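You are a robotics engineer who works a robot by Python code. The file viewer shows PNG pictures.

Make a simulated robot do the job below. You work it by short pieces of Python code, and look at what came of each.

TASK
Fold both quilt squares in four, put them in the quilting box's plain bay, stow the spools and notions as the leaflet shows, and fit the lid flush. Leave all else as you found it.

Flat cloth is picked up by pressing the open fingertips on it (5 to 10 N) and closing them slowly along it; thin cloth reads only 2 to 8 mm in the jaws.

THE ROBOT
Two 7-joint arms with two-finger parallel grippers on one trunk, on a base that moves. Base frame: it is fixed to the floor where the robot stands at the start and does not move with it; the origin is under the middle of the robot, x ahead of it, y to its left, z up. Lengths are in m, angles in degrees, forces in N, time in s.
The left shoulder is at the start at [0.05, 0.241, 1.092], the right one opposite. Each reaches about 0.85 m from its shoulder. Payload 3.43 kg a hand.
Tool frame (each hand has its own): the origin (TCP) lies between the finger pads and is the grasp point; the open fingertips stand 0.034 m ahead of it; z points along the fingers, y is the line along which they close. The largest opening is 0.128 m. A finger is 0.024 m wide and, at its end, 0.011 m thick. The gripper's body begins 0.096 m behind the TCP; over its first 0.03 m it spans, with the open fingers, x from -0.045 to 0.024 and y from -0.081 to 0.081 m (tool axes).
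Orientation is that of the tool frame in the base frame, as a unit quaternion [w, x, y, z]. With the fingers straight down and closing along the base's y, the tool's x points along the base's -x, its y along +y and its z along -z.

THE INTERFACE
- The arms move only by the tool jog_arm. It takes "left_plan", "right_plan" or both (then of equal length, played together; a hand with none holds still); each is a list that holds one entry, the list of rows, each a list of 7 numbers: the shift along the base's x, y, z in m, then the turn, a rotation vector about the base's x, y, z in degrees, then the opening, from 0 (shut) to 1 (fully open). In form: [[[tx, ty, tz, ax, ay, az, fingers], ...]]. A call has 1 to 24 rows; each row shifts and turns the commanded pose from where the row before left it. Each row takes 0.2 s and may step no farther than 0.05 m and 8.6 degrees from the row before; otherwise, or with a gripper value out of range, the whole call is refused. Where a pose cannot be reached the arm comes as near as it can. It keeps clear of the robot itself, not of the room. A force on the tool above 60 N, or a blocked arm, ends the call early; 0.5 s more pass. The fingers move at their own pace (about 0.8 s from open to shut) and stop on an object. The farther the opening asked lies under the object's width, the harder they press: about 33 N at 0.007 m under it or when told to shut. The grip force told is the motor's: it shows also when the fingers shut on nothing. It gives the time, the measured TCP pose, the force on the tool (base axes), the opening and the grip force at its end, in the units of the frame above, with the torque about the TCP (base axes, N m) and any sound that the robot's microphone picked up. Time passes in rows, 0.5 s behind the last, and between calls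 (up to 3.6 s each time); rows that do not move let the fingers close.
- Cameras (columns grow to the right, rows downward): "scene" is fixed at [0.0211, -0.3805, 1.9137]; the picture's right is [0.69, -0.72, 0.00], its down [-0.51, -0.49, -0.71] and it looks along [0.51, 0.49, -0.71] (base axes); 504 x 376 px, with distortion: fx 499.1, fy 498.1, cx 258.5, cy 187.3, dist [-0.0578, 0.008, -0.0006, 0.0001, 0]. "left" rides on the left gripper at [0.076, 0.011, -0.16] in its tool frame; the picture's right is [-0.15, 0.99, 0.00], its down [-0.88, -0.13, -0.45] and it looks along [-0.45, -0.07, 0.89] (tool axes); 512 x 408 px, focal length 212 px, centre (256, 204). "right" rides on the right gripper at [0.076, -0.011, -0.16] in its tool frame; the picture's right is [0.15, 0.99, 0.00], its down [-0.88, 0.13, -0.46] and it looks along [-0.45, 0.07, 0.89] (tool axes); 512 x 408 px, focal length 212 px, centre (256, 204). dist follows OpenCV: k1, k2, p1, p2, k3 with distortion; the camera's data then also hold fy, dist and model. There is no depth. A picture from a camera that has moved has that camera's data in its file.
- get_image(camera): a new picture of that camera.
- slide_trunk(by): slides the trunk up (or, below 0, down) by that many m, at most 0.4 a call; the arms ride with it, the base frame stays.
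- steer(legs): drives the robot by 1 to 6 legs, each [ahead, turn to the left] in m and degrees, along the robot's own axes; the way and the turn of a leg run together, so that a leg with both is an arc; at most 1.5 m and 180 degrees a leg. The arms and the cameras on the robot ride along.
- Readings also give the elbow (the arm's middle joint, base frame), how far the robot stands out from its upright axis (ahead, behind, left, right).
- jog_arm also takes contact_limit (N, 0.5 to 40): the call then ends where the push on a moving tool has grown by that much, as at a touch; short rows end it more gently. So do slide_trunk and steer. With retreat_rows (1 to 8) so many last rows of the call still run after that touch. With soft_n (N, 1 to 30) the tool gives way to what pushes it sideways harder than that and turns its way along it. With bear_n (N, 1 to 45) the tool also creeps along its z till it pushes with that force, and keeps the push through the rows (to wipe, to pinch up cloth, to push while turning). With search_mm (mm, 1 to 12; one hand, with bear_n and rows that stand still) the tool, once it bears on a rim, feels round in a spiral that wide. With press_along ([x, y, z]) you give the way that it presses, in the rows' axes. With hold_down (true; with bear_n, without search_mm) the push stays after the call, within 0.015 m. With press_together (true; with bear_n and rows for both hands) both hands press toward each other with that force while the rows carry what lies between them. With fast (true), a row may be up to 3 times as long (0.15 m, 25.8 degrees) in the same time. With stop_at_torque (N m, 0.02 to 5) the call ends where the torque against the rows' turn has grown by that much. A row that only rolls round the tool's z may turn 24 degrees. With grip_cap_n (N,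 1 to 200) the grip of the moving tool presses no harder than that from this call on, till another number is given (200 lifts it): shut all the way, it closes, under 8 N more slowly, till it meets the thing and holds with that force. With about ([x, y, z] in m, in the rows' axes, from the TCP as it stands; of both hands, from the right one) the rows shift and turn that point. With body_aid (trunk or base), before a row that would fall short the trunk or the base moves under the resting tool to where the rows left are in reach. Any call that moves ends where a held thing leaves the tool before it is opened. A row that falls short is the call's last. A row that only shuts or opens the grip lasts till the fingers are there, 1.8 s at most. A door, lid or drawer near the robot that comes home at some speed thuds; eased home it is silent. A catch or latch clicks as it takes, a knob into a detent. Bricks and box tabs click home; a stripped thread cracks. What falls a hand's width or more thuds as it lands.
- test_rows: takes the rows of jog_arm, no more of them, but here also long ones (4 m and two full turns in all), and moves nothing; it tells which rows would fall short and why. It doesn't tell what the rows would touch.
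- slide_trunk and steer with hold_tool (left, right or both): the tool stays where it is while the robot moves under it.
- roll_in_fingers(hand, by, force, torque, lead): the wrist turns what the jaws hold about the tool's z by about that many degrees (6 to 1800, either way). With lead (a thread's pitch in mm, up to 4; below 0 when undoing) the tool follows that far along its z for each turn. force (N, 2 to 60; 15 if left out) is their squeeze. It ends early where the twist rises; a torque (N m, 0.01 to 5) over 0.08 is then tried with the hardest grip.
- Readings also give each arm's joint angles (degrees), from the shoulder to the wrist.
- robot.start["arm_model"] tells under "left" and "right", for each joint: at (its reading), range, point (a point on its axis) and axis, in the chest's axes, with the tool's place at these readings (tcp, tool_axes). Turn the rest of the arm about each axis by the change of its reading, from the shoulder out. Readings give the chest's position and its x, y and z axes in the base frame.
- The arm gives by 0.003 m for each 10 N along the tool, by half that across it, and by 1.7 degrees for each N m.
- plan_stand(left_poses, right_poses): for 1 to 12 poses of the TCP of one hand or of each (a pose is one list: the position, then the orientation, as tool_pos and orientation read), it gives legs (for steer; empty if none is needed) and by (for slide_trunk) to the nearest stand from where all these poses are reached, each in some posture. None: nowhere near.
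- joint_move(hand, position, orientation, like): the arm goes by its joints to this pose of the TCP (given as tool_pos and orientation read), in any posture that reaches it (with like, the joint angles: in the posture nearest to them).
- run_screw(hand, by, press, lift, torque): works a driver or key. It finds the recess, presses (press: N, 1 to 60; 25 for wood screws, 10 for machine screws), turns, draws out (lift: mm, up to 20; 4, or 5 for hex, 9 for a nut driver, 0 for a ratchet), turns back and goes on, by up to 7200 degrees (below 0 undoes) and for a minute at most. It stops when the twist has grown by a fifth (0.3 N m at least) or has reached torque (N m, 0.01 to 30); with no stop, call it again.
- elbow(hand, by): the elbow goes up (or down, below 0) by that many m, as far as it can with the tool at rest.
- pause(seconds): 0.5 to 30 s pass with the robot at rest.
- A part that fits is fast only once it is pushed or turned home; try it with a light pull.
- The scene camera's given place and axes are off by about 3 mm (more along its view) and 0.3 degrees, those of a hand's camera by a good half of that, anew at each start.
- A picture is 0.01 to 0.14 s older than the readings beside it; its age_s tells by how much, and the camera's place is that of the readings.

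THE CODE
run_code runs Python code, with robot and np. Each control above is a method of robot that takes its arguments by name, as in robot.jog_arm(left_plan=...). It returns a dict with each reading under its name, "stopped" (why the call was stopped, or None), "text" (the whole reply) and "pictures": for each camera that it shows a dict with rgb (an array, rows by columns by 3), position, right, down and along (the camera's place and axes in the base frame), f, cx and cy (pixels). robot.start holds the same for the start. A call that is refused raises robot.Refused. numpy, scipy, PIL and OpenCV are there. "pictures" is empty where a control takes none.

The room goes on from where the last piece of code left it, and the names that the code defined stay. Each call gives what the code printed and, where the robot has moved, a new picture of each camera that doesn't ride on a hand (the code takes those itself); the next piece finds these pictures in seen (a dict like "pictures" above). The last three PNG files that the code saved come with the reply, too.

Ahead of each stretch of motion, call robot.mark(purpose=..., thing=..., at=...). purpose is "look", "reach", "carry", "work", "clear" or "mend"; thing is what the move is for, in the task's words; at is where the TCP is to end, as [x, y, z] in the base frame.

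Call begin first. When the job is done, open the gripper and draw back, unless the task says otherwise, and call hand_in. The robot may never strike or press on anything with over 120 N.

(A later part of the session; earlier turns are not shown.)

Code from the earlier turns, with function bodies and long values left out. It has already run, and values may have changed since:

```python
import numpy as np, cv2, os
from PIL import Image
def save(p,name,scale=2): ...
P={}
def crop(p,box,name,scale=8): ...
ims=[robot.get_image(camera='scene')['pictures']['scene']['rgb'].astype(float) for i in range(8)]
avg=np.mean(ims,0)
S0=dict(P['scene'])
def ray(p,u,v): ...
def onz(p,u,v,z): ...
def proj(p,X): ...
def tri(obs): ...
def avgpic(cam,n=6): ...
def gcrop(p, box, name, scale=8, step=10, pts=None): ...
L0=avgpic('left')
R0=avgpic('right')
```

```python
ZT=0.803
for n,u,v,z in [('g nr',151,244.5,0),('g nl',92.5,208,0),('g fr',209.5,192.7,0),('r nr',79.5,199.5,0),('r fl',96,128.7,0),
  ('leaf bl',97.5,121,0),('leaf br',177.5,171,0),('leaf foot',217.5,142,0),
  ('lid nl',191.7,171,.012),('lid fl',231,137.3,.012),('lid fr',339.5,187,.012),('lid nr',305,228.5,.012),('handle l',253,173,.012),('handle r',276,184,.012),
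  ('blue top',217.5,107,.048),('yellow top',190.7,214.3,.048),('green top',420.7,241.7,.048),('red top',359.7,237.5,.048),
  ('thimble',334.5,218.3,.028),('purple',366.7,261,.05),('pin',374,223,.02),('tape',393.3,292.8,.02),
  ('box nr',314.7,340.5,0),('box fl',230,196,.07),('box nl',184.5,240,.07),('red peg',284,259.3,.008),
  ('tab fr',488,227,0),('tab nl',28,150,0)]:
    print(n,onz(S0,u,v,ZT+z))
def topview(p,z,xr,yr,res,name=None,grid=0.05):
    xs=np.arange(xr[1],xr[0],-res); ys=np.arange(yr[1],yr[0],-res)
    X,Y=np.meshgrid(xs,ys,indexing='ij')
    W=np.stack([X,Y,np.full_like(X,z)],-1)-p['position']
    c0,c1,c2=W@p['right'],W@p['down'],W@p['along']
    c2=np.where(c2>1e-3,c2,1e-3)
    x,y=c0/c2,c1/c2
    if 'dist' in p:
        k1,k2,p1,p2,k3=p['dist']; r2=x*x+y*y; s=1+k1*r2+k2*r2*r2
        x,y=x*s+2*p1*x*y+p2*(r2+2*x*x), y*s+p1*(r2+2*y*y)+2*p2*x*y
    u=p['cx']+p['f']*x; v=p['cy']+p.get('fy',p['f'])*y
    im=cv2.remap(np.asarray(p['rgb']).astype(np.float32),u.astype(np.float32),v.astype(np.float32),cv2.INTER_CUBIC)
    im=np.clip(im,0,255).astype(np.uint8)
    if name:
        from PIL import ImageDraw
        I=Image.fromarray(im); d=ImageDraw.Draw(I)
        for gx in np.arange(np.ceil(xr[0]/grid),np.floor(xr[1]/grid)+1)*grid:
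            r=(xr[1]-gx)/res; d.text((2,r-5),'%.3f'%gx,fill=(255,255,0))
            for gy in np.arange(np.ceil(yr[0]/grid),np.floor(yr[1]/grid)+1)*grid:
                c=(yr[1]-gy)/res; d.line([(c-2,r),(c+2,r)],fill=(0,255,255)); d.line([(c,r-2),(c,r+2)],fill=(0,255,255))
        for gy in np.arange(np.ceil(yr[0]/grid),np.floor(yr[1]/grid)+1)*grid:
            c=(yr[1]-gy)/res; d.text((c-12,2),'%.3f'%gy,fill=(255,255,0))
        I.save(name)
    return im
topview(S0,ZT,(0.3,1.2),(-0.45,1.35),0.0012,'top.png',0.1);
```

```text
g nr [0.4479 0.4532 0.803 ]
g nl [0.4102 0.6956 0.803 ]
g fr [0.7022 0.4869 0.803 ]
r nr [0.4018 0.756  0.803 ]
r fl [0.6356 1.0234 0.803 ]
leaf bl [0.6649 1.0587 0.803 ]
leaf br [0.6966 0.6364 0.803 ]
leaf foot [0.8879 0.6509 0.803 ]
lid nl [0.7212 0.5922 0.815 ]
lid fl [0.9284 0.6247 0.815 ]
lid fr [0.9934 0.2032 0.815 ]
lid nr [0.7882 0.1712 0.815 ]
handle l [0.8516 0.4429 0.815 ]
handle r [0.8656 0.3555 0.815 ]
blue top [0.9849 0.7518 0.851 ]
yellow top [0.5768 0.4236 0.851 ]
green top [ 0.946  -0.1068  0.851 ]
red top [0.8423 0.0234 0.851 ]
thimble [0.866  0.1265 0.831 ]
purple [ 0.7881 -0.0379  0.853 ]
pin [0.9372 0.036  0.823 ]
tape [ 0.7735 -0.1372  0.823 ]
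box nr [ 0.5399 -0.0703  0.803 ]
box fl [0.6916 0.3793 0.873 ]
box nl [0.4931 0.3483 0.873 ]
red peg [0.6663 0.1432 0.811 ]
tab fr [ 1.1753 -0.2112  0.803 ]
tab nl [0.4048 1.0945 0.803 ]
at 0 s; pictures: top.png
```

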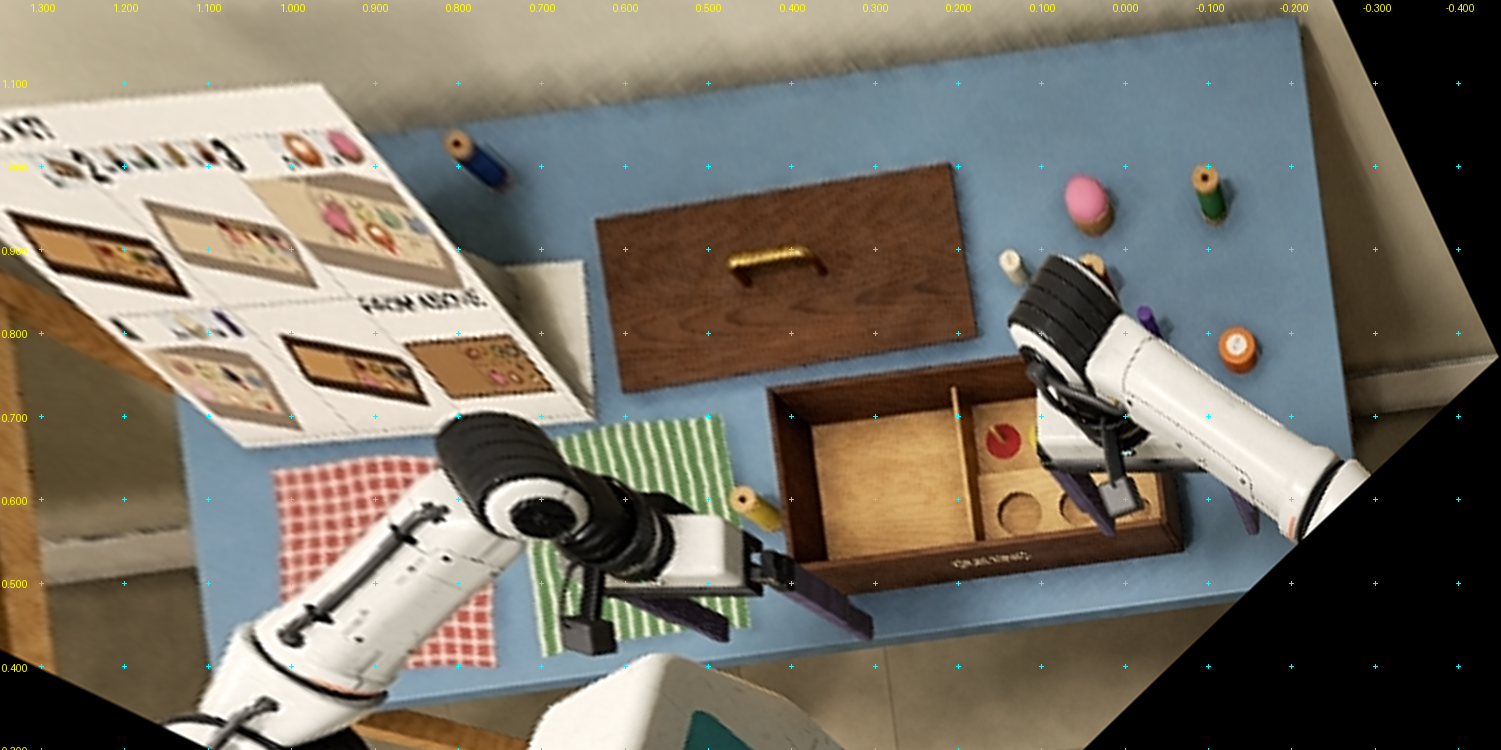

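```python
print('right wheel',tri([(L0,135,70),(R0,272,15)]))
print('left wheel',tri([(L0,212,62),(R0,355,30)]))
for z in [0,0.1,0.2]:
    print(z,onz(L0,132,82,z),onz(L0,212,70,z),onz(R0,272,21,z),onz(R0,355,37,z))
print('table legs',onz(L0,176,160,0),onz(R0,230,122,0),onz(L0,417,91,0),onz(R0,476,128,0),onz(L0,497,72,0),onz(L0,58,68,0))
print('table edge',onz(R0,169,151,ZT),onz(R0,500,157,ZT),onz(L0,42,236,ZT),onz(L0,500,120,ZT))
print('leaflet top', [ (z,onz(S0,116,42,z),onz(S0,203.5,83,z)) for z in (1.0,1.05,1.1,1.15)])
gcrop(L0,(0,0,280,110),'l.png',5)
gcrop(S0,(0,200,200,376),'s.png',6)
from scipy.spatial.transform import Rotation as Rot
def q_of(R):
    q=Rot.from_matrix(R).as_quat(); return [q[3],q[0],q[1],q[2]]
def R_of(q):
    return Rot.from_quat([q[1],q[2],q[3],q[0]]).as_matrix()
DOWN=np.array([[-1,0,0],[0,1,0],[0,0,-1.]])
def Rz(a): return Rot.from_euler('z',a,degrees=True).as_matrix()
def Ry(a): return Rot.from_euler('y',a,degrees=True).as_matrix()
def Rx(a): return Rot.from_euler('x',a,degrees=True).as_matrix()
for tilt in (0,30,45,60):
    pose=[0.985,0.752,0.835]+q_of(Rz(20)@Ry(-tilt)@DOWN)
    try:
        r=robot.plan_stand(left_poses=[pose]); print(tilt,r['text'] if isinstance(r,dict) else r)
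    except Exception as e: print(e)
```

```text
right wheel (array([ 0.1672, -0.1256,  0.3908]), [0.0115, 0.0115])
left wheel (array([0.1755, 0.1288, 0.3993]), [0.0031, 0.0031])
0 [ 0.1373 -0.3476  0.    ] [0.1457 0.0575 0.    ] [ 0.095  -0.1115  0.    ] [0.0953 0.2724 0.    ]
0.1 [ 0.15   -0.2978  0.1   ] [0.1577 0.0739 0.1   ] [ 0.1199 -0.1139  0.1   ] [0.1202 0.2381 0.1   ]
0.2 [ 0.1627 -0.248   0.2   ] [0.1697 0.0902 0.2   ] [ 0.1449 -0.1163  0.2   ] [0.1451 0.2037 0.2   ]
table legs [ 0.5478 -0.2546  0.    ] [ 0.5403 -0.257   0.    ] [0.3833 1.0573 0.    ] [0.3759 1.0601 0.    ] [0.3549 1.4251 0.    ] [ 0.0293 -0.6786  0.    ]
table edge [ 0.5114 -0.2884  0.803 ] [0.4305 0.3371 0.803 ] [ 0.5062 -0.2838  0.803 ] [0.3912 0.6807 0.803 ]
leaflet top [(1.0, array([0.8686, 1.1701, 1.    ]), array([0.9093, 0.7256, 1.    ])), (1.05, array([0.8222, 1.0852, 1.05  ]), array([0.8607, 0.6651, 1.05  ])), (1.1, array([0.7758, 1.0004, 1.1   ]), array([0.8121, 0.6045, 1.1   ])), (1.15, array([0.7294, 0.9155, 1.15  ]), array([0.7635, 0.544 , 1.15  ]))]
0 legs: [[0.0, 71.6], [0.7115, 0.0], [0.0, -161.6]]
by: -0.1
30 legs: [[0.0, 59.0], [0.4373, 0.0], [0.0, -119.0]]
by: -0.1
45 legs: [[0.0, 53.1], [0.375, 0.0], [0.0, -83.1]]
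by: -0.1
60 legs: [[0.0, 53.1], [0.375, 0.0], [0.0, -68.1]]
by: -0.1
at 0 s; pictures: scene, l.png, s.png
```

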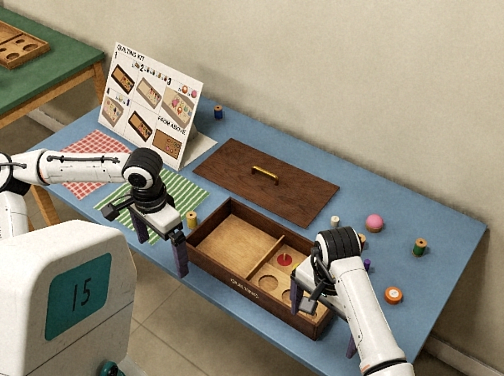

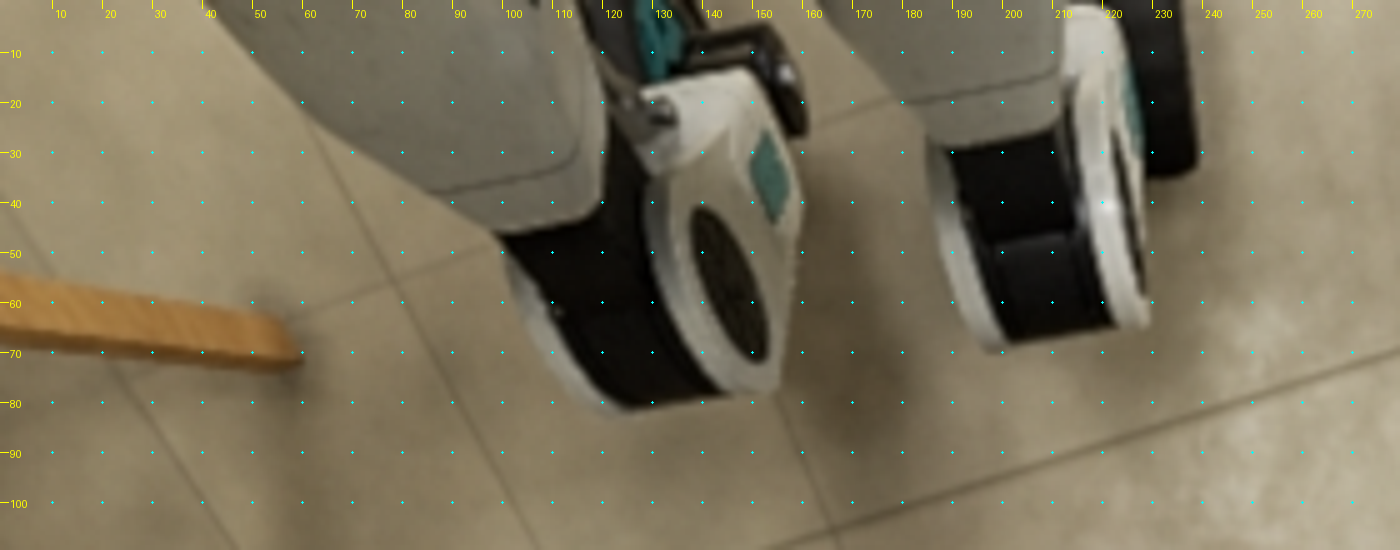

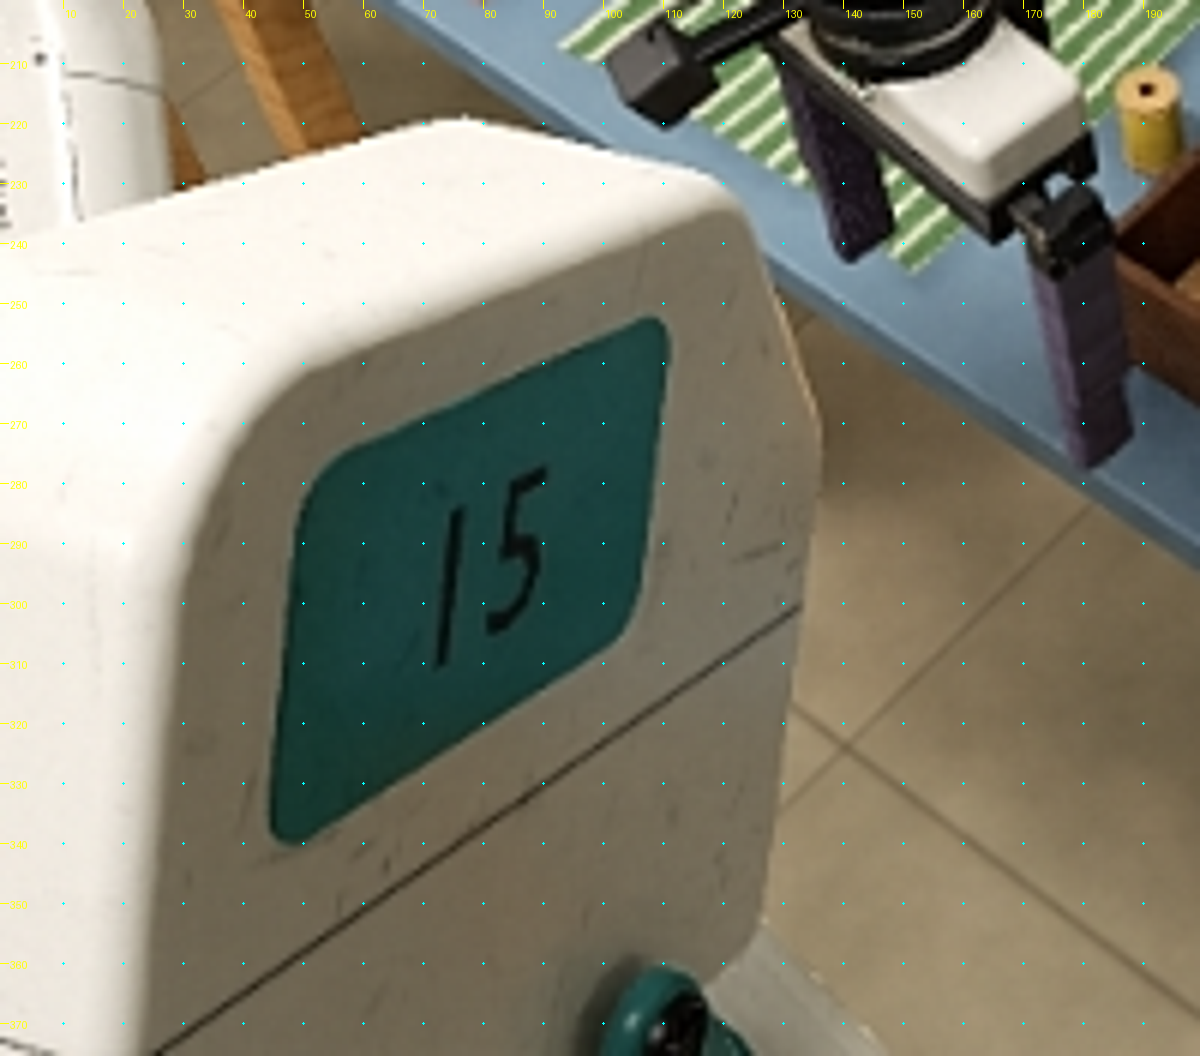

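```python
from scipy.spatial.transform import Slerp
ST=dict(robot.start)
def upd(r):
    global ST
    ST={**ST,**{k:v for k,v in r.items() if k!='pictures'}}
    return r
def pose(h): return np.array(ST[h+'_tool_pos'],float),R_of(ST[h+'_orientation'])
GR={'left':1.0,'right':1.0}
def dense(start,wps,rad=0.04):
    # start=(p,R,g); wps list of (p,R,g) ; rounded corners
    pts=[start]
    for w in wps:
        p,R,g=w
        pts.append((np.array(p,float) if p is not None else pts[-1][0], R if R is not None else pts[-1][1], g if g is not None else pts[-1][2]))
    Ps=[];Rs=[];Gs=[]
    n=len(pts)
    for i in range(n-1):
        a,b=pts[i],pts[i+1]
        sl=Slerp([0,1],Rot.from_matrix([a[1],b[1]]))
        ts=np.linspace(0,1,100,endpoint=(i==n-2))
        for t in ts:
            Ps.append(a[0]+(b[0]-a[0])*t);Gs.append(a[2]+(b[2]-a[2])*t)
        Rs+=list(sl(ts).as_matrix())
    Ps=np.array(Ps)
    for i in range(1,n-1):
        a,b,c=pts[i-1][0],pts[i][0],pts[i+1][0]
        la,lc=np.linalg.norm(b-a),np.linalg.norm(c-b)
        if la<1e-4 or lc<1e-4 or rad<=0: continue
        r=min(rad,la*0.45,lc*0.45); ka=max(1,int(100*r/la)); kc=max(1,int(99*r/lc))
        i0,i1=i*100-ka,i*100+kc
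        A,C=Ps[i0].copy(),Ps[i1].copy()
        for k in range(i0,i1+1):
            t=0.5*(k-i0)/ka if k<=i*100 else 0.5+0.5*(k-i*100)/kc
            Ps[k]=(1-t)**2*A+2*t*(1-t)*b+t*t*C
    return Ps,Rot.from_matrix(Rs),np.array(Gs)
def cost(D,v,w):
    Ps,Rs,Gs=D
    dp=np.linalg.norm(np.diff(Ps,axis=0),axis=1); da=np.degrees((Rs[1:]*Rs[:-1].inv()).magnitude())
    return np.maximum(np.maximum(dp/v,da/w),np.abs(np.diff(Gs))/0.3)+1e-7
def sample(D,idx):
    Ps,Rs,Gs=D; k=np.arange(len(Ps))
    p=np.stack([np.interp(idx,k,Ps[:,j]) for j in range(3)],1); R=Slerp(k,Rs)(np.clip(idx,0,len(Ps)-1)); g=np.interp(idx,k,Gs)
    return p,R,g
def torows(p,R,g):
    rows=[]; 
    for i in range(1,len(p)):
        rows.append([*map(float,p[i]-p[i-1]),*map(float,np.degrees((R[i]*R[i-1].inv()).as_rotvec())),float(np.clip(g[i],0,1))])
    return rows
def plan(left=None,right=None,v=0.042,w=7.5,rad=0.04,ease=True,starts=None,sync=False):
    Ds={}
    for h,wps in (('left',left),('right',right)):
        if wps is not None:
            s=starts[h] if starts and h in starts else (*pose(h),GR[h])
            Ds[h]=dense(s,wps,rad)
    cs={h:cost(D,v,w) for h,D in Ds.items()}
    if sync and len(cs)==2:
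        m=np.maximum(cs['left'],cs['right']); cs={'left':m,'right':m}
    T=max(c.sum() for c in cs.values())
    if ease:
        N=max(2,int(np.ceil(T+1.0))); sp=np.ones(N); sp[0]=0.55; sp[-1]=0.45
    else:
        N=max(1,int(np.ceil(T-1e-3))); sp=np.ones(N)
    f=np.concatenate([[0],np.cumsum(sp)/sp.sum()])
    out={}
    for h,D in Ds.items():
        cc=np.concatenate([[0],np.cumsum(cs[h])])
        idx=np.interp(f*cc[-1],cc,np.arange(len(cc)))
        p,R,g=sample(D,idx)
        # no gripper steps under 3 mm
        gq=g.copy()
        for i in range(1,len(g)):
            last=(abs(g[i]-g[-1])<1e-9 and np.all(np.abs(g[i:]-g[-1])<1e-9))
            if not last and (abs(g[i]-gq[i-1])<0.03 or 0<abs(g[i]-g[-1])<0.03): gq[i]=gq[i-1]
        out[h]=torows(p,R,gq)
    return out
def brief(r):
    s='t=%.1f stopped=%s'%(r['clock'],r['stopped'])
    for h in ('left','right'):
        s+='\n %s p=%s F=%s w=%.4f gf=%s j=%s el=%s'%(h,r[h+'_tool_pos'],r[h+'_force'],r[h+'_gripper_width'],r[h+'_grasp_force'],r[h+'_joint angles'],r[h+'_elbow'])
    known=('clock','left_','right_','trunk travel','robot x','stands out','chest ')
    extra=[l for l in r['text'].split('\n') if not l.startswith(known)]
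    if extra: s+='\n '+' | '.join(extra)
    print(s)
def run(pl,quiet=False,**kw):
    N=len(next(iter(pl.values())))
    nch=int(np.ceil(N/24)); edges=np.linspace(0,N,nch+1).round().astype(int)
    for a,b in zip(edges[:-1],edges[1:]):
        r=upd(robot.jog_arm(**{h+'_plan':[rows[a:b]] for h,rows in pl.items()},**kw))
        for h,rows in pl.items(): GR[h]=rows[b-1][6]
        if r['stopped']: break
    if not quiet or r['stopped']: brief(r)
    return r
def test(left=None,right=None):
    a={}
    for h,wps in (('left',left),('right',right)):
        if wps is None: continue
        p,R=pose(h); rows=[]; g=GR[h]
        for q,Q,gg in wps:
            q=p if q is None else np.array(q,float); Q=R if Q is None else Q; g=g if gg is None else gg
            rows.append([*map(float,q-p),*map(float,np.degrees(Rot.from_matrix(Q@R.T).as_rotvec())),float(g)]); p,R=q,Q
        a[h+'_plan']=[rows]
    r=robot.test_rows(**a); print(r['text']); return r
def tool(yaw=0,tilt=0,roll=0):
    # fingers down, closing along y turned by yaw; tilt>0 points fingers forward (along yaw)
    return Rz(yaw)@Ry(-tilt)@Rx(roll)@DOWN
def mapped(wps,stand):
    x,y,hd=stand; cx,cy,ch=ST['robot x, y, heading']
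    M=Rz(ch-hd)
    return [(M@(np.array(p)-[x,y,0])+[cx,cy,0],M@R,g) for p,R,g in wps]
A=(0.13,0.69,7)
z=0.837
for yl,yr in ((7,7),(-83,97),(97,-83)):
    print('yaw',yl,yr)
    Lw=[([0.62,1.0,z+.05],tool(yl),.4),([0.62,1.0,z],tool(yl),.4),([0.51,1.0,z+.1],tool(yl),0),([0.40,0.99,z],tool(yl),0),([0.66,0.71,z+.05],tool(yl),.4),([0.66,0.71,z],tool(yl),.4),([0.54,0.7,z+.1],tool(yl),0),([0.425,0.68,z],tool(yl),0)]
    Rw=[([0.64,0.79,z+.05],tool(yr),.4),([0.64,0.79,z],tool(yr),.4),([0.53,0.78,z+.1],tool(yr),0),([0.415,0.775,z],tool(yr),0),([0.685,0.505,z+.05],tool(yr),.4),([0.685,0.505,z],tool(yr),.4),([0.57,0.49,z+.1],tool(yr),0),([0.46,0.47,z],tool(yr),0)]
    test(mapped(Lw,A),mapped(Rw,A))
```

```text
yaw 7 7
every row is in reach
yaw -83 97
left hand would fall short: row 7, 8 (row 7: the arm would meet the other arm; short by 0.044 m and 0.0 degrees; another posture of the arm reaches the last pose; with body_aid the robot looks for a place from which the rows are in reach)
right hand would fall short: row 1, 2, 3, 4, 5, 6, 7, 8 (row 1: joint 7 at its end (1 is at the shoulder); short by 0.085 m and 33.0 degrees; another posture of the arm reaches the last pose; with body_aid the robot looks for a place from which the rows are in reach)
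yaw 97 -83
left hand would fall short: row 8 (row 8: the arm would meet the robot's body; short by 0.012 m and 0.0 degrees; another posture of the arm reaches the last pose; with body_aid the robot looks for a place from which the rows are in reach)
at 0 s; pictures: scene
```

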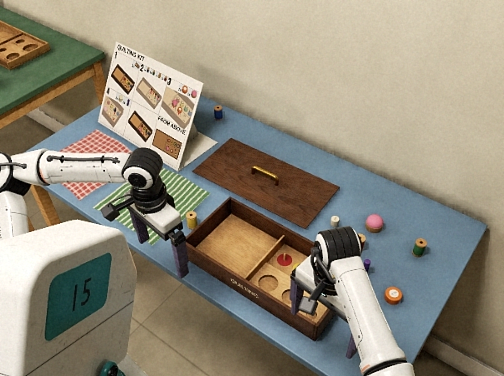

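```python
robot.mark(purpose='reach',thing='quilt squares',at=[0.46,0.98,1.05])
r=upd(robot.steer(legs=[[0,79.1],[0.702,0],[0,-72.3]]))
print(r['text'])
S1=avgpic('scene');L1=avgpic('left');R1=avgpic('right')
save(S1,'s.png',3);save(L1,'l.png');save(R1,'r.png')
```

```text
clock: 10.4
left_tool_pos: [0.4754, 0.9633, 1.0497]
left_orientation: [-0.002, -0.056, 0.998, -0.002]
left_force: [-1.6, -1.2, 0.7]
left_ft_torque: [0.35, -0.43, -0.15]
left_gripper_width: 0.1281
left_grasp_force: 0.1
left_joint angles: [138.2, 53.7, -110.8, 112.5, 122.8, -97.6, 55.8]
left_elbow: [0.271, 1.178, 1.236]
right_tool_pos: [0.6198, 0.6046, 1.0447]
right_orientation: [0.0, -0.055, 0.998, 0.001]
right_force: [-1.0, -0.5, 0.7]
right_ft_torque: [0.25, -0.26, 0.04]
right_gripper_width: 0.1281
right_grasp_force: 0.0
right_joint angles: [121.4, 27.7, -100.5, 85.7, -62.8, 96.6, -123.0]
right_elbow: [0.471, 0.347, 1.237]
trunk travel left (down, up): [-0.263, 0.138]
robot x, y, heading: [0.1387, 0.682, 6.1]
stands out: [0.52, 0.28, 0.55, 0.43]
chest position: [0.1377, 0.6801, 1.0921]
chest axes: [[0.9939, 0.1106, 0.0], [-0.1106, 0.9939, -0.0002], [0.0, 0.0002, 1.0]]
at 10 s; pictures: scene, s.png, l.png, r.png
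```

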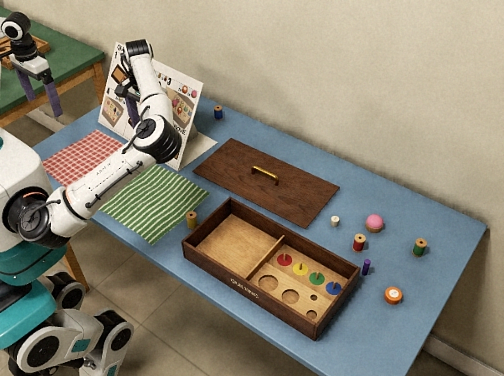

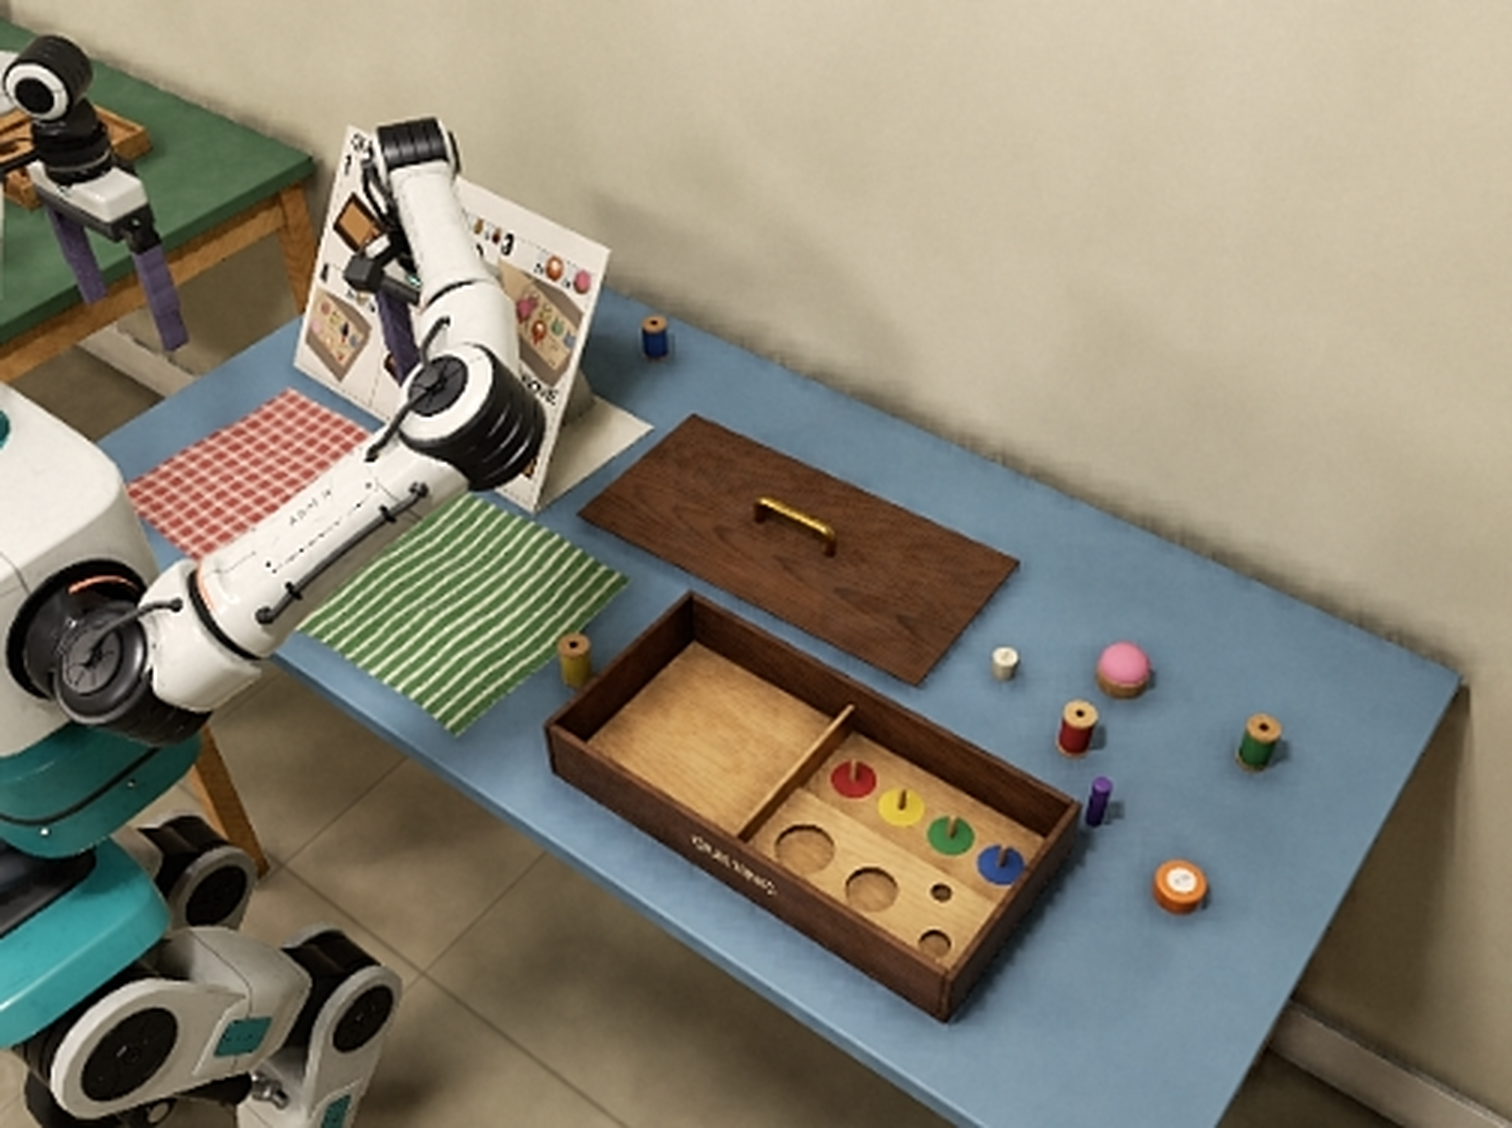

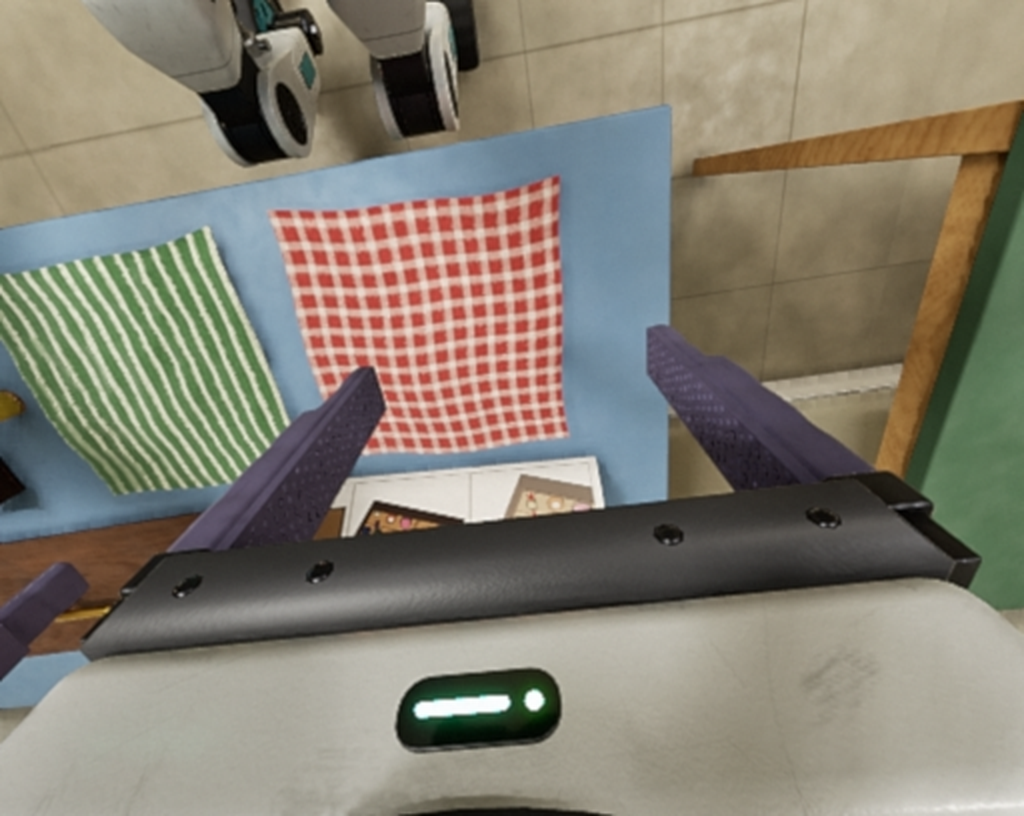

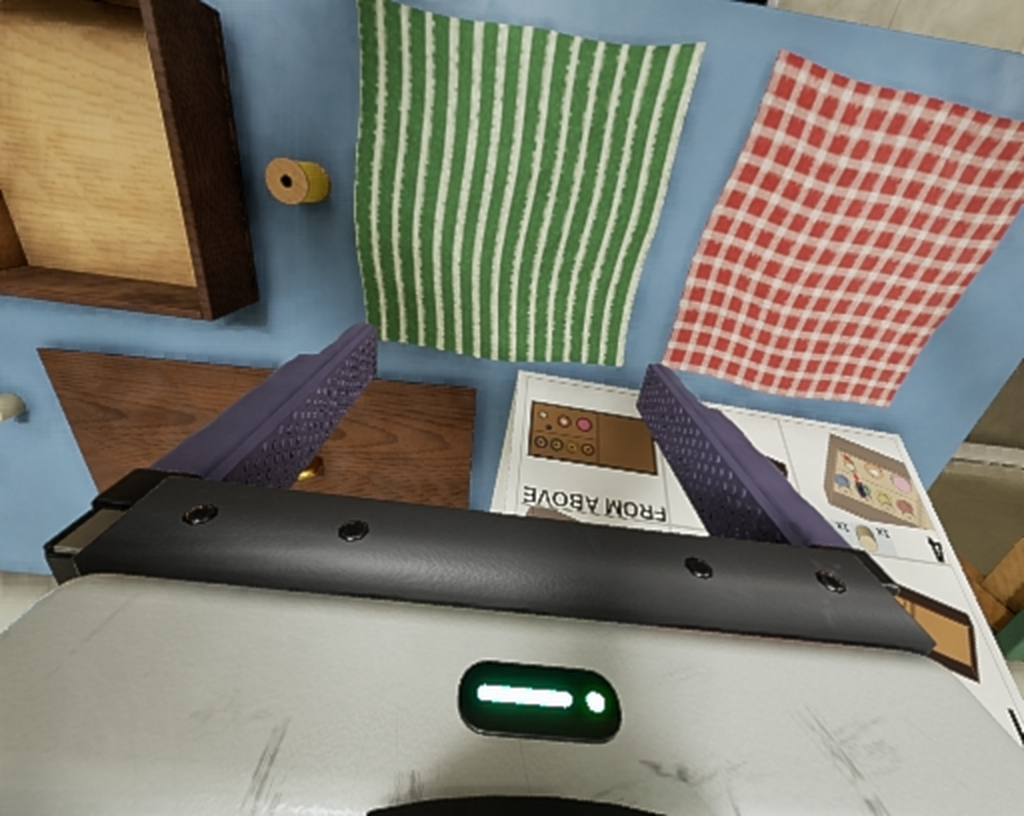

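```python
print('red nr',tri([(L1,134.6,105),(R1,390,25)]))
print('red fl',tri([(L1,284,218),(R1,445,202.5)]))
print('green nl',tri([(L1,104,113),(R1,352.7,21.3)]))
print('leaf bl',tri([(L1,298,228),(R1,449,217)]))
print('lid nl',tri([(S1,191.7,171),(R1,237.7,194)]))
print('yellow',tri([(S1,190.7,214.3),(R1,143,90.5),(L0,355,237.7)]))
topview(L1,0.805,(0.33,0.78),(0.35,1.12),0.0006,'l.png');
topview(R1,0.805,(0.33,0.78),(0.35,1.12),0.0006,'r.png');
im=Image.fromarray(R1['rgb'].astype(np.uint8)).crop((245,180,490,290)).rotate(180).resize((245*6,110*6),Image.BICUBIC); im.save('leaf.png')
```

```text
red nr (array([0.4052, 0.7532, 0.8031]), [0.0003, 0.0003])
red fl (array([0.6383, 1.018 , 0.809 ]), [0.0005, 0.0005])
green nl (array([0.4161, 0.6969, 0.8056]), [0.0005, 0.0005])
leaf bl (array([0.6666, 1.0505, 0.8078]), [0.0002, 0.0002])
lid nl (array([0.7251, 0.5947, 0.8126]), [0.0021, 0.0021])
yellow (array([0.5801, 0.4224, 0.8488]), [0.0035, 0.0025, 0.0024])
at 10 s; pictures: l.png, r.png, leaf.png
```

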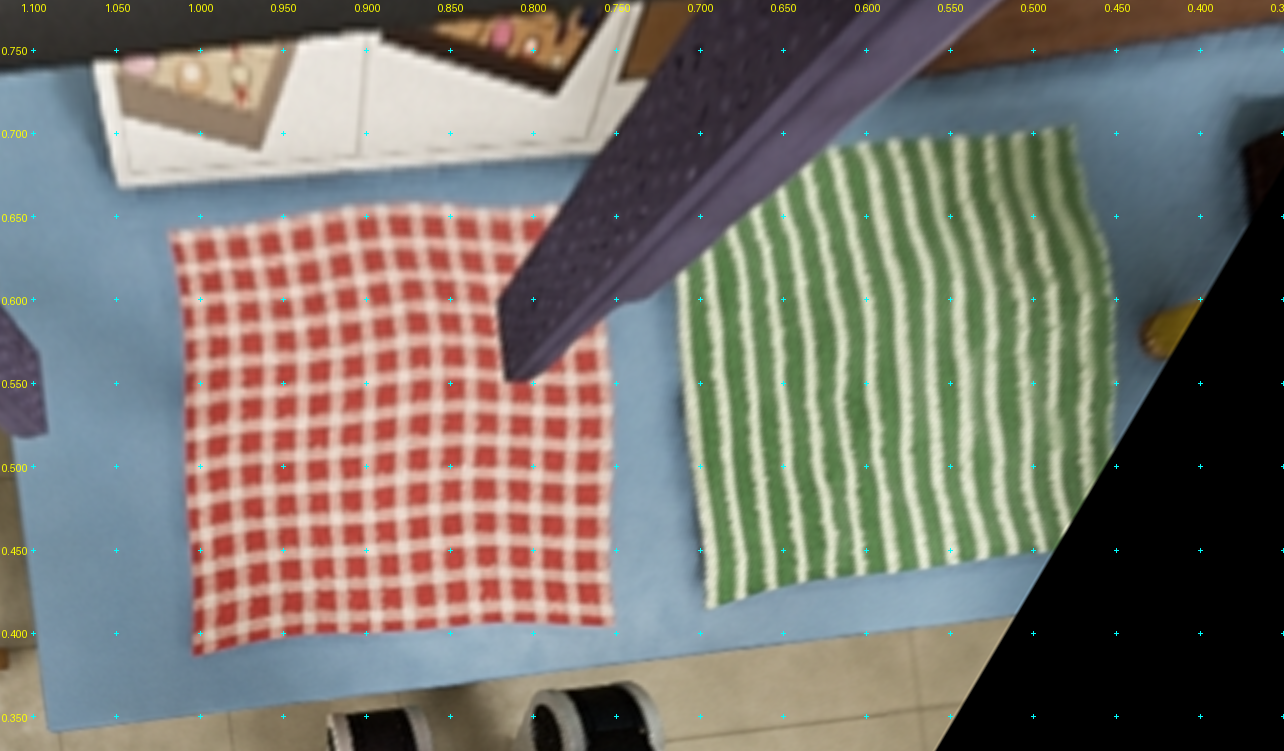

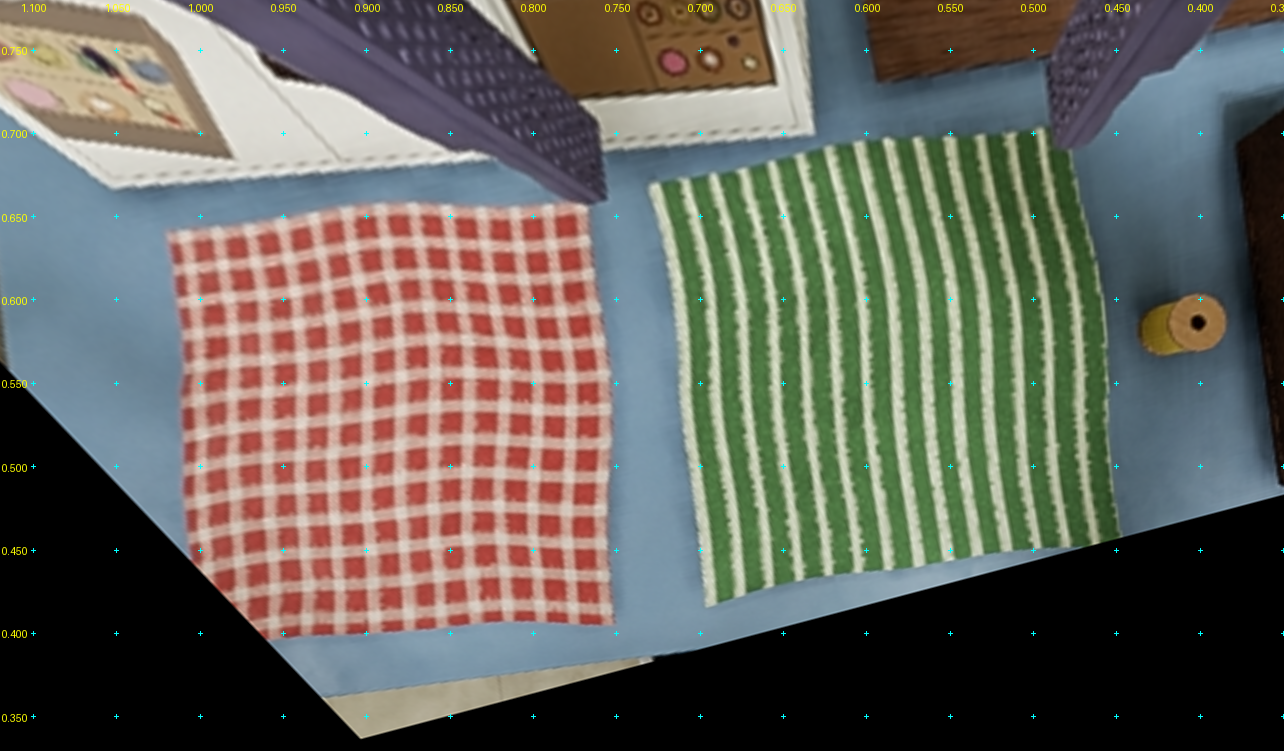

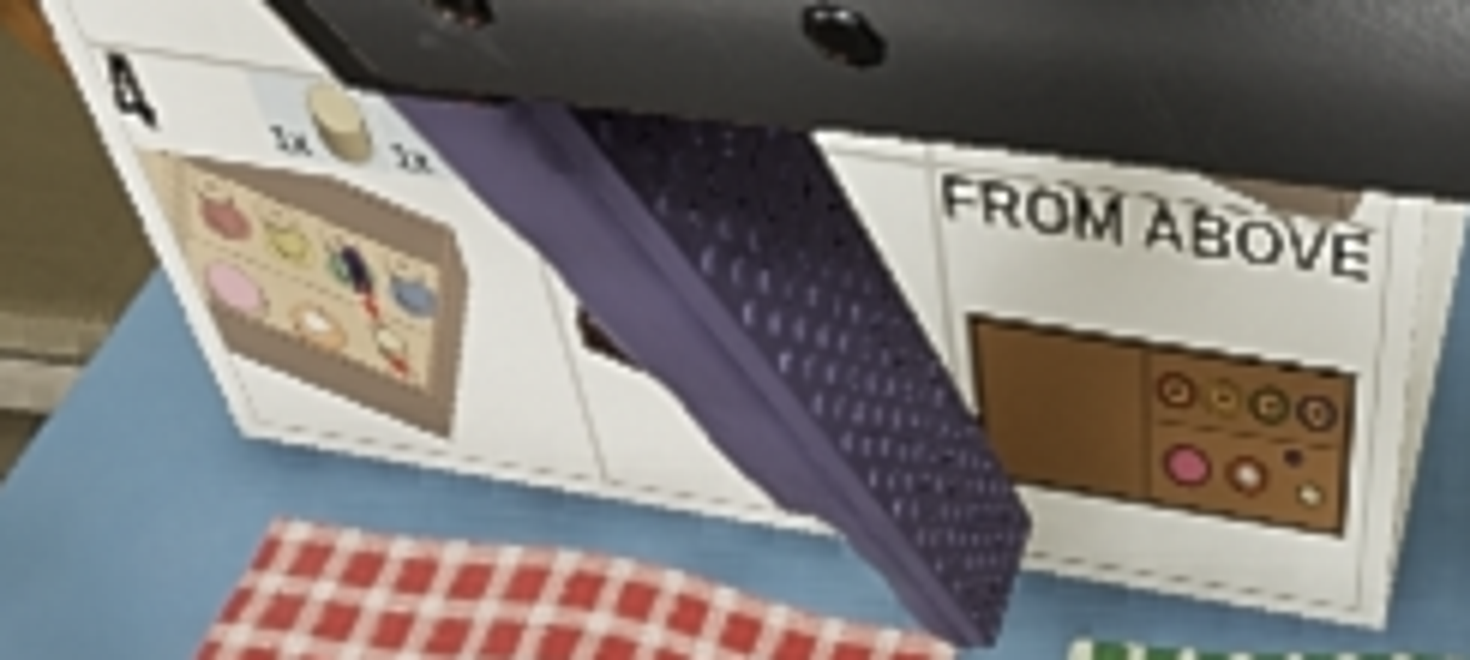

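```python
W=lambda w: w/0.128
z=0.838
Ty=tool(3.4-90)
Lw=[([0.616,0.99,z+.02],Ty,W(.04)),([0.616,0.99,z],Ty,W(.04)),([0.51,0.985,z+.1],Ty,0),([0.40,0.977,z],Ty,0),([0.37,0.977,z+.05],Ty,0.3)]
Rw=[([0.629,0.796,z+.02],Ty,W(.04)),([0.629,0.796,z],Ty,W(.04)),([0.52,0.79,z+.1],Ty,0),([0.415,0.781,z],Ty,0),([0.385,0.781,z+.05],Ty,0.3)]
test(Lw,Rw)
Tg=tool(7.5-90)
Lw+=[([0.65,0.697,z+.02],Tg,.3),([0.65,0.697,z],Tg,.3),([0.54,0.68,z+.1],Tg,0),([0.435,0.668,z],Tg,0),([0.405,0.668,z+.05],Tg,.3)]
Rw+=[([0.673,0.503,z+.02],Tg,.3),([0.673,0.503,z],Tg,.3),([0.57,0.49,z+.1],Tg,0),([0.465,0.476,z],Tg,0),([0.435,0.476,z+.05],Tg,.3)]
test(Lw,Rw);
```

```text
left hand would fall short: row 5 (row 5: joint 4 at its end (1 is at the shoulder); short by 0.02 m and 0.0 degrees; the last pose is in reach with the trunk moved by -0.05 m; with body_aid the robot looks for a place from which the rows are in reach)
left hand would fall short: row 5 (row 5: joint 4 at its end (1 is at the shoulder); short by 0.02 m and 0.0 degrees; another posture of the arm reaches the last pose; with body_aid the robot looks for a place from which the rows are in reach)
at 10 s; pictures: scene
```

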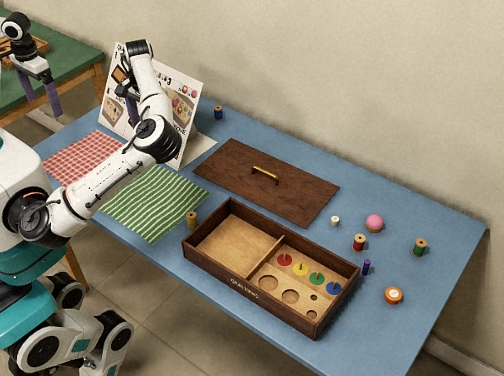

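```python
Ty=tool(3.6-90)
pl_,pr_=np.array([0.518,0.985,0.847]),np.array([0.5315,0.779,0.847])
up=np.array([0,0,1.])
test([(pl_,Ty,W(.04)),(pl_+[0.08,0.005,0.115],Ty,0),(pl_+[-0.07,-0.004,0],Ty,0),(pl_+[-0.1,-0.006,0],Ty,.2)],[(pr_,Ty,W(.04)),(pr_+[0.08,0.005,0.115],Ty,0),(pr_+[-0.07,-0.004,0],Ty,0),(pr_+[-0.1,-0.006,0],Ty,.2)])
robot.mark(purpose='reach',thing='red quilt square',at=list(pr_-[0,0,0.009]))
pl=plan(left=[(pl_+0.03*up,Ty,W(.04)),(pl_,Ty,W(.04))],right=[(pr_+0.03*up,Ty,W(.04)),(pr_,Ty,W(.04))],sync=True)
print(len(pl['left']))
r=run(pl)
L=avgpic('left',3);R=avgpic('right',3)
save(L,'l.png');save(R,'r.png')
```

```text
every row is in reach
15
t=13.8 stopped=None
 left p=[0.5179, 0.9842, 0.8471] F=[-2.0, -0.6, 1.1] w=0.0399 gf=0.1 j=[109.4, 56.6, -115.3, 114.9, 96.0, -77.7, -37.4] el=[0.31, 1.192, 1.146]
 right p=[0.5309, 0.7787, 0.8465] F=[-0.9, 0.4, 1.8] w=0.0396 gf=0.1 j=[114.3, -2.7, -118.5, 90.0, -62.8, 63.2, -7.5] el=[0.494, 0.509, 1.21]
 left joints allow a turn about the tool's z of: [130.0, -210.0] | right joints allow a turn about the tool's z of: [120.0, -170.0]
at 14 s; pictures: scene, l.png, r.png
```

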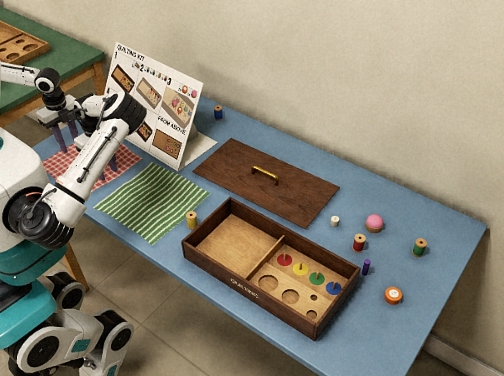

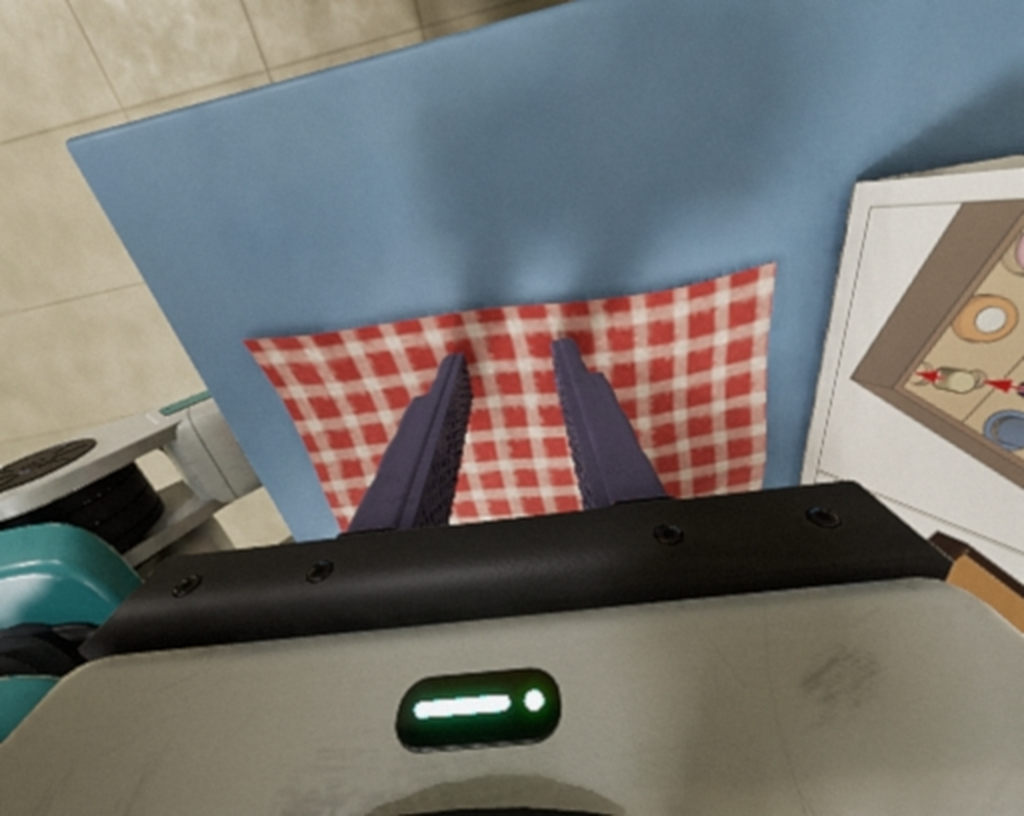

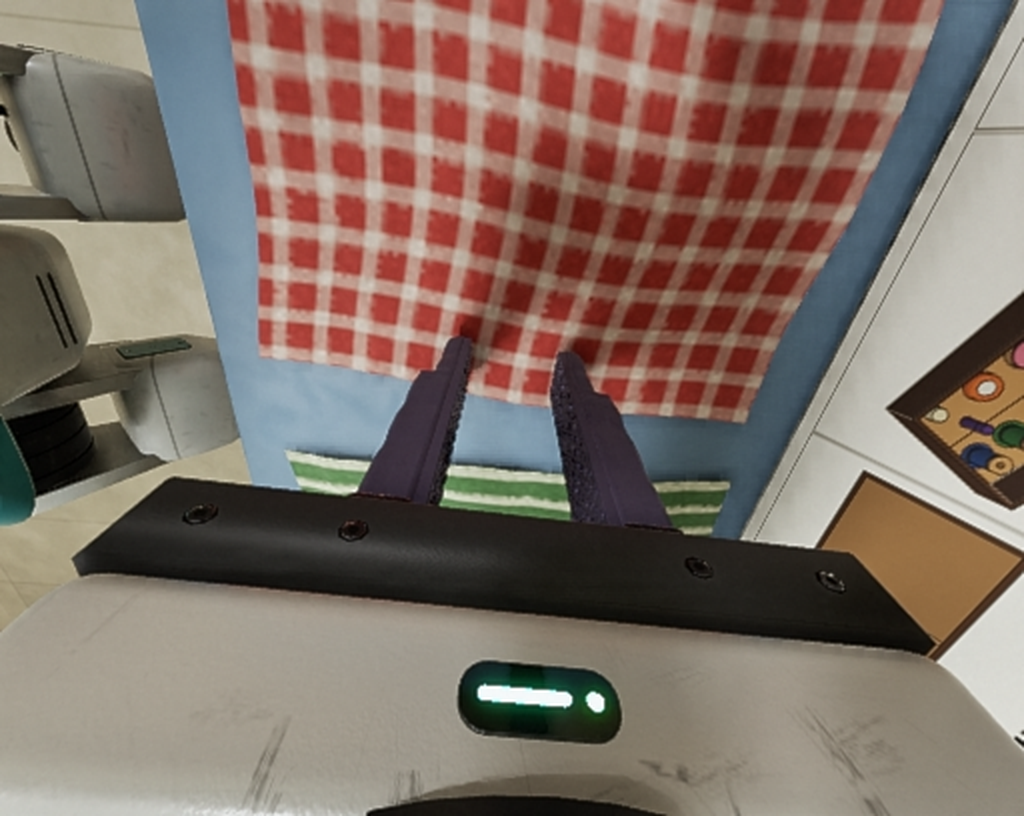

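```python
def pinch(hands,w0=0.04,f=7,still=7,step=0.005):
    ws=list(np.arange(w0-step,0.004,-step))+[0,0]
    rows=[[0,0,0,0,0,0,W(w0)]]*still+[[0,0,0,0,0,0,float(W(w))] for w in ws]
    return run({h:rows for h in hands},bear_n=f)
robot.mark(purpose='work',thing='red quilt square',at=[0.5315,0.779,0.837])
r=pinch(['left','right'])
L=avgpic('left',3);R=avgpic('right',3)
save(L,'l.png');save(R,'r.png')
```

```text
t=18.1 stopped=None
 left p=[0.518, 0.9832, 0.8343] F=[-1.1, -0.4, 7.1] w=0.0018 gf=32.9 j=[107.6, 56.4, -115.7, 114.9, 94.1, -76.0, -37.0] el=[0.313, 1.192, 1.14]
 right p=[0.5306, 0.7799, 0.8355] F=[-0.7, 0.8, 6.2] w=0.0018 gf=32.5 j=[112.9, -3.2, -119.2, 89.7, -63.8, 62.1, -7.3] el=[0.496, 0.512, 1.203]
 left joints allow a turn about the tool's z of: [130.0, -210.0] | right joints allow a turn about the tool's z of: [120.0, -170.0]
at 18 s; pictures: scene, l.png, r.png
```

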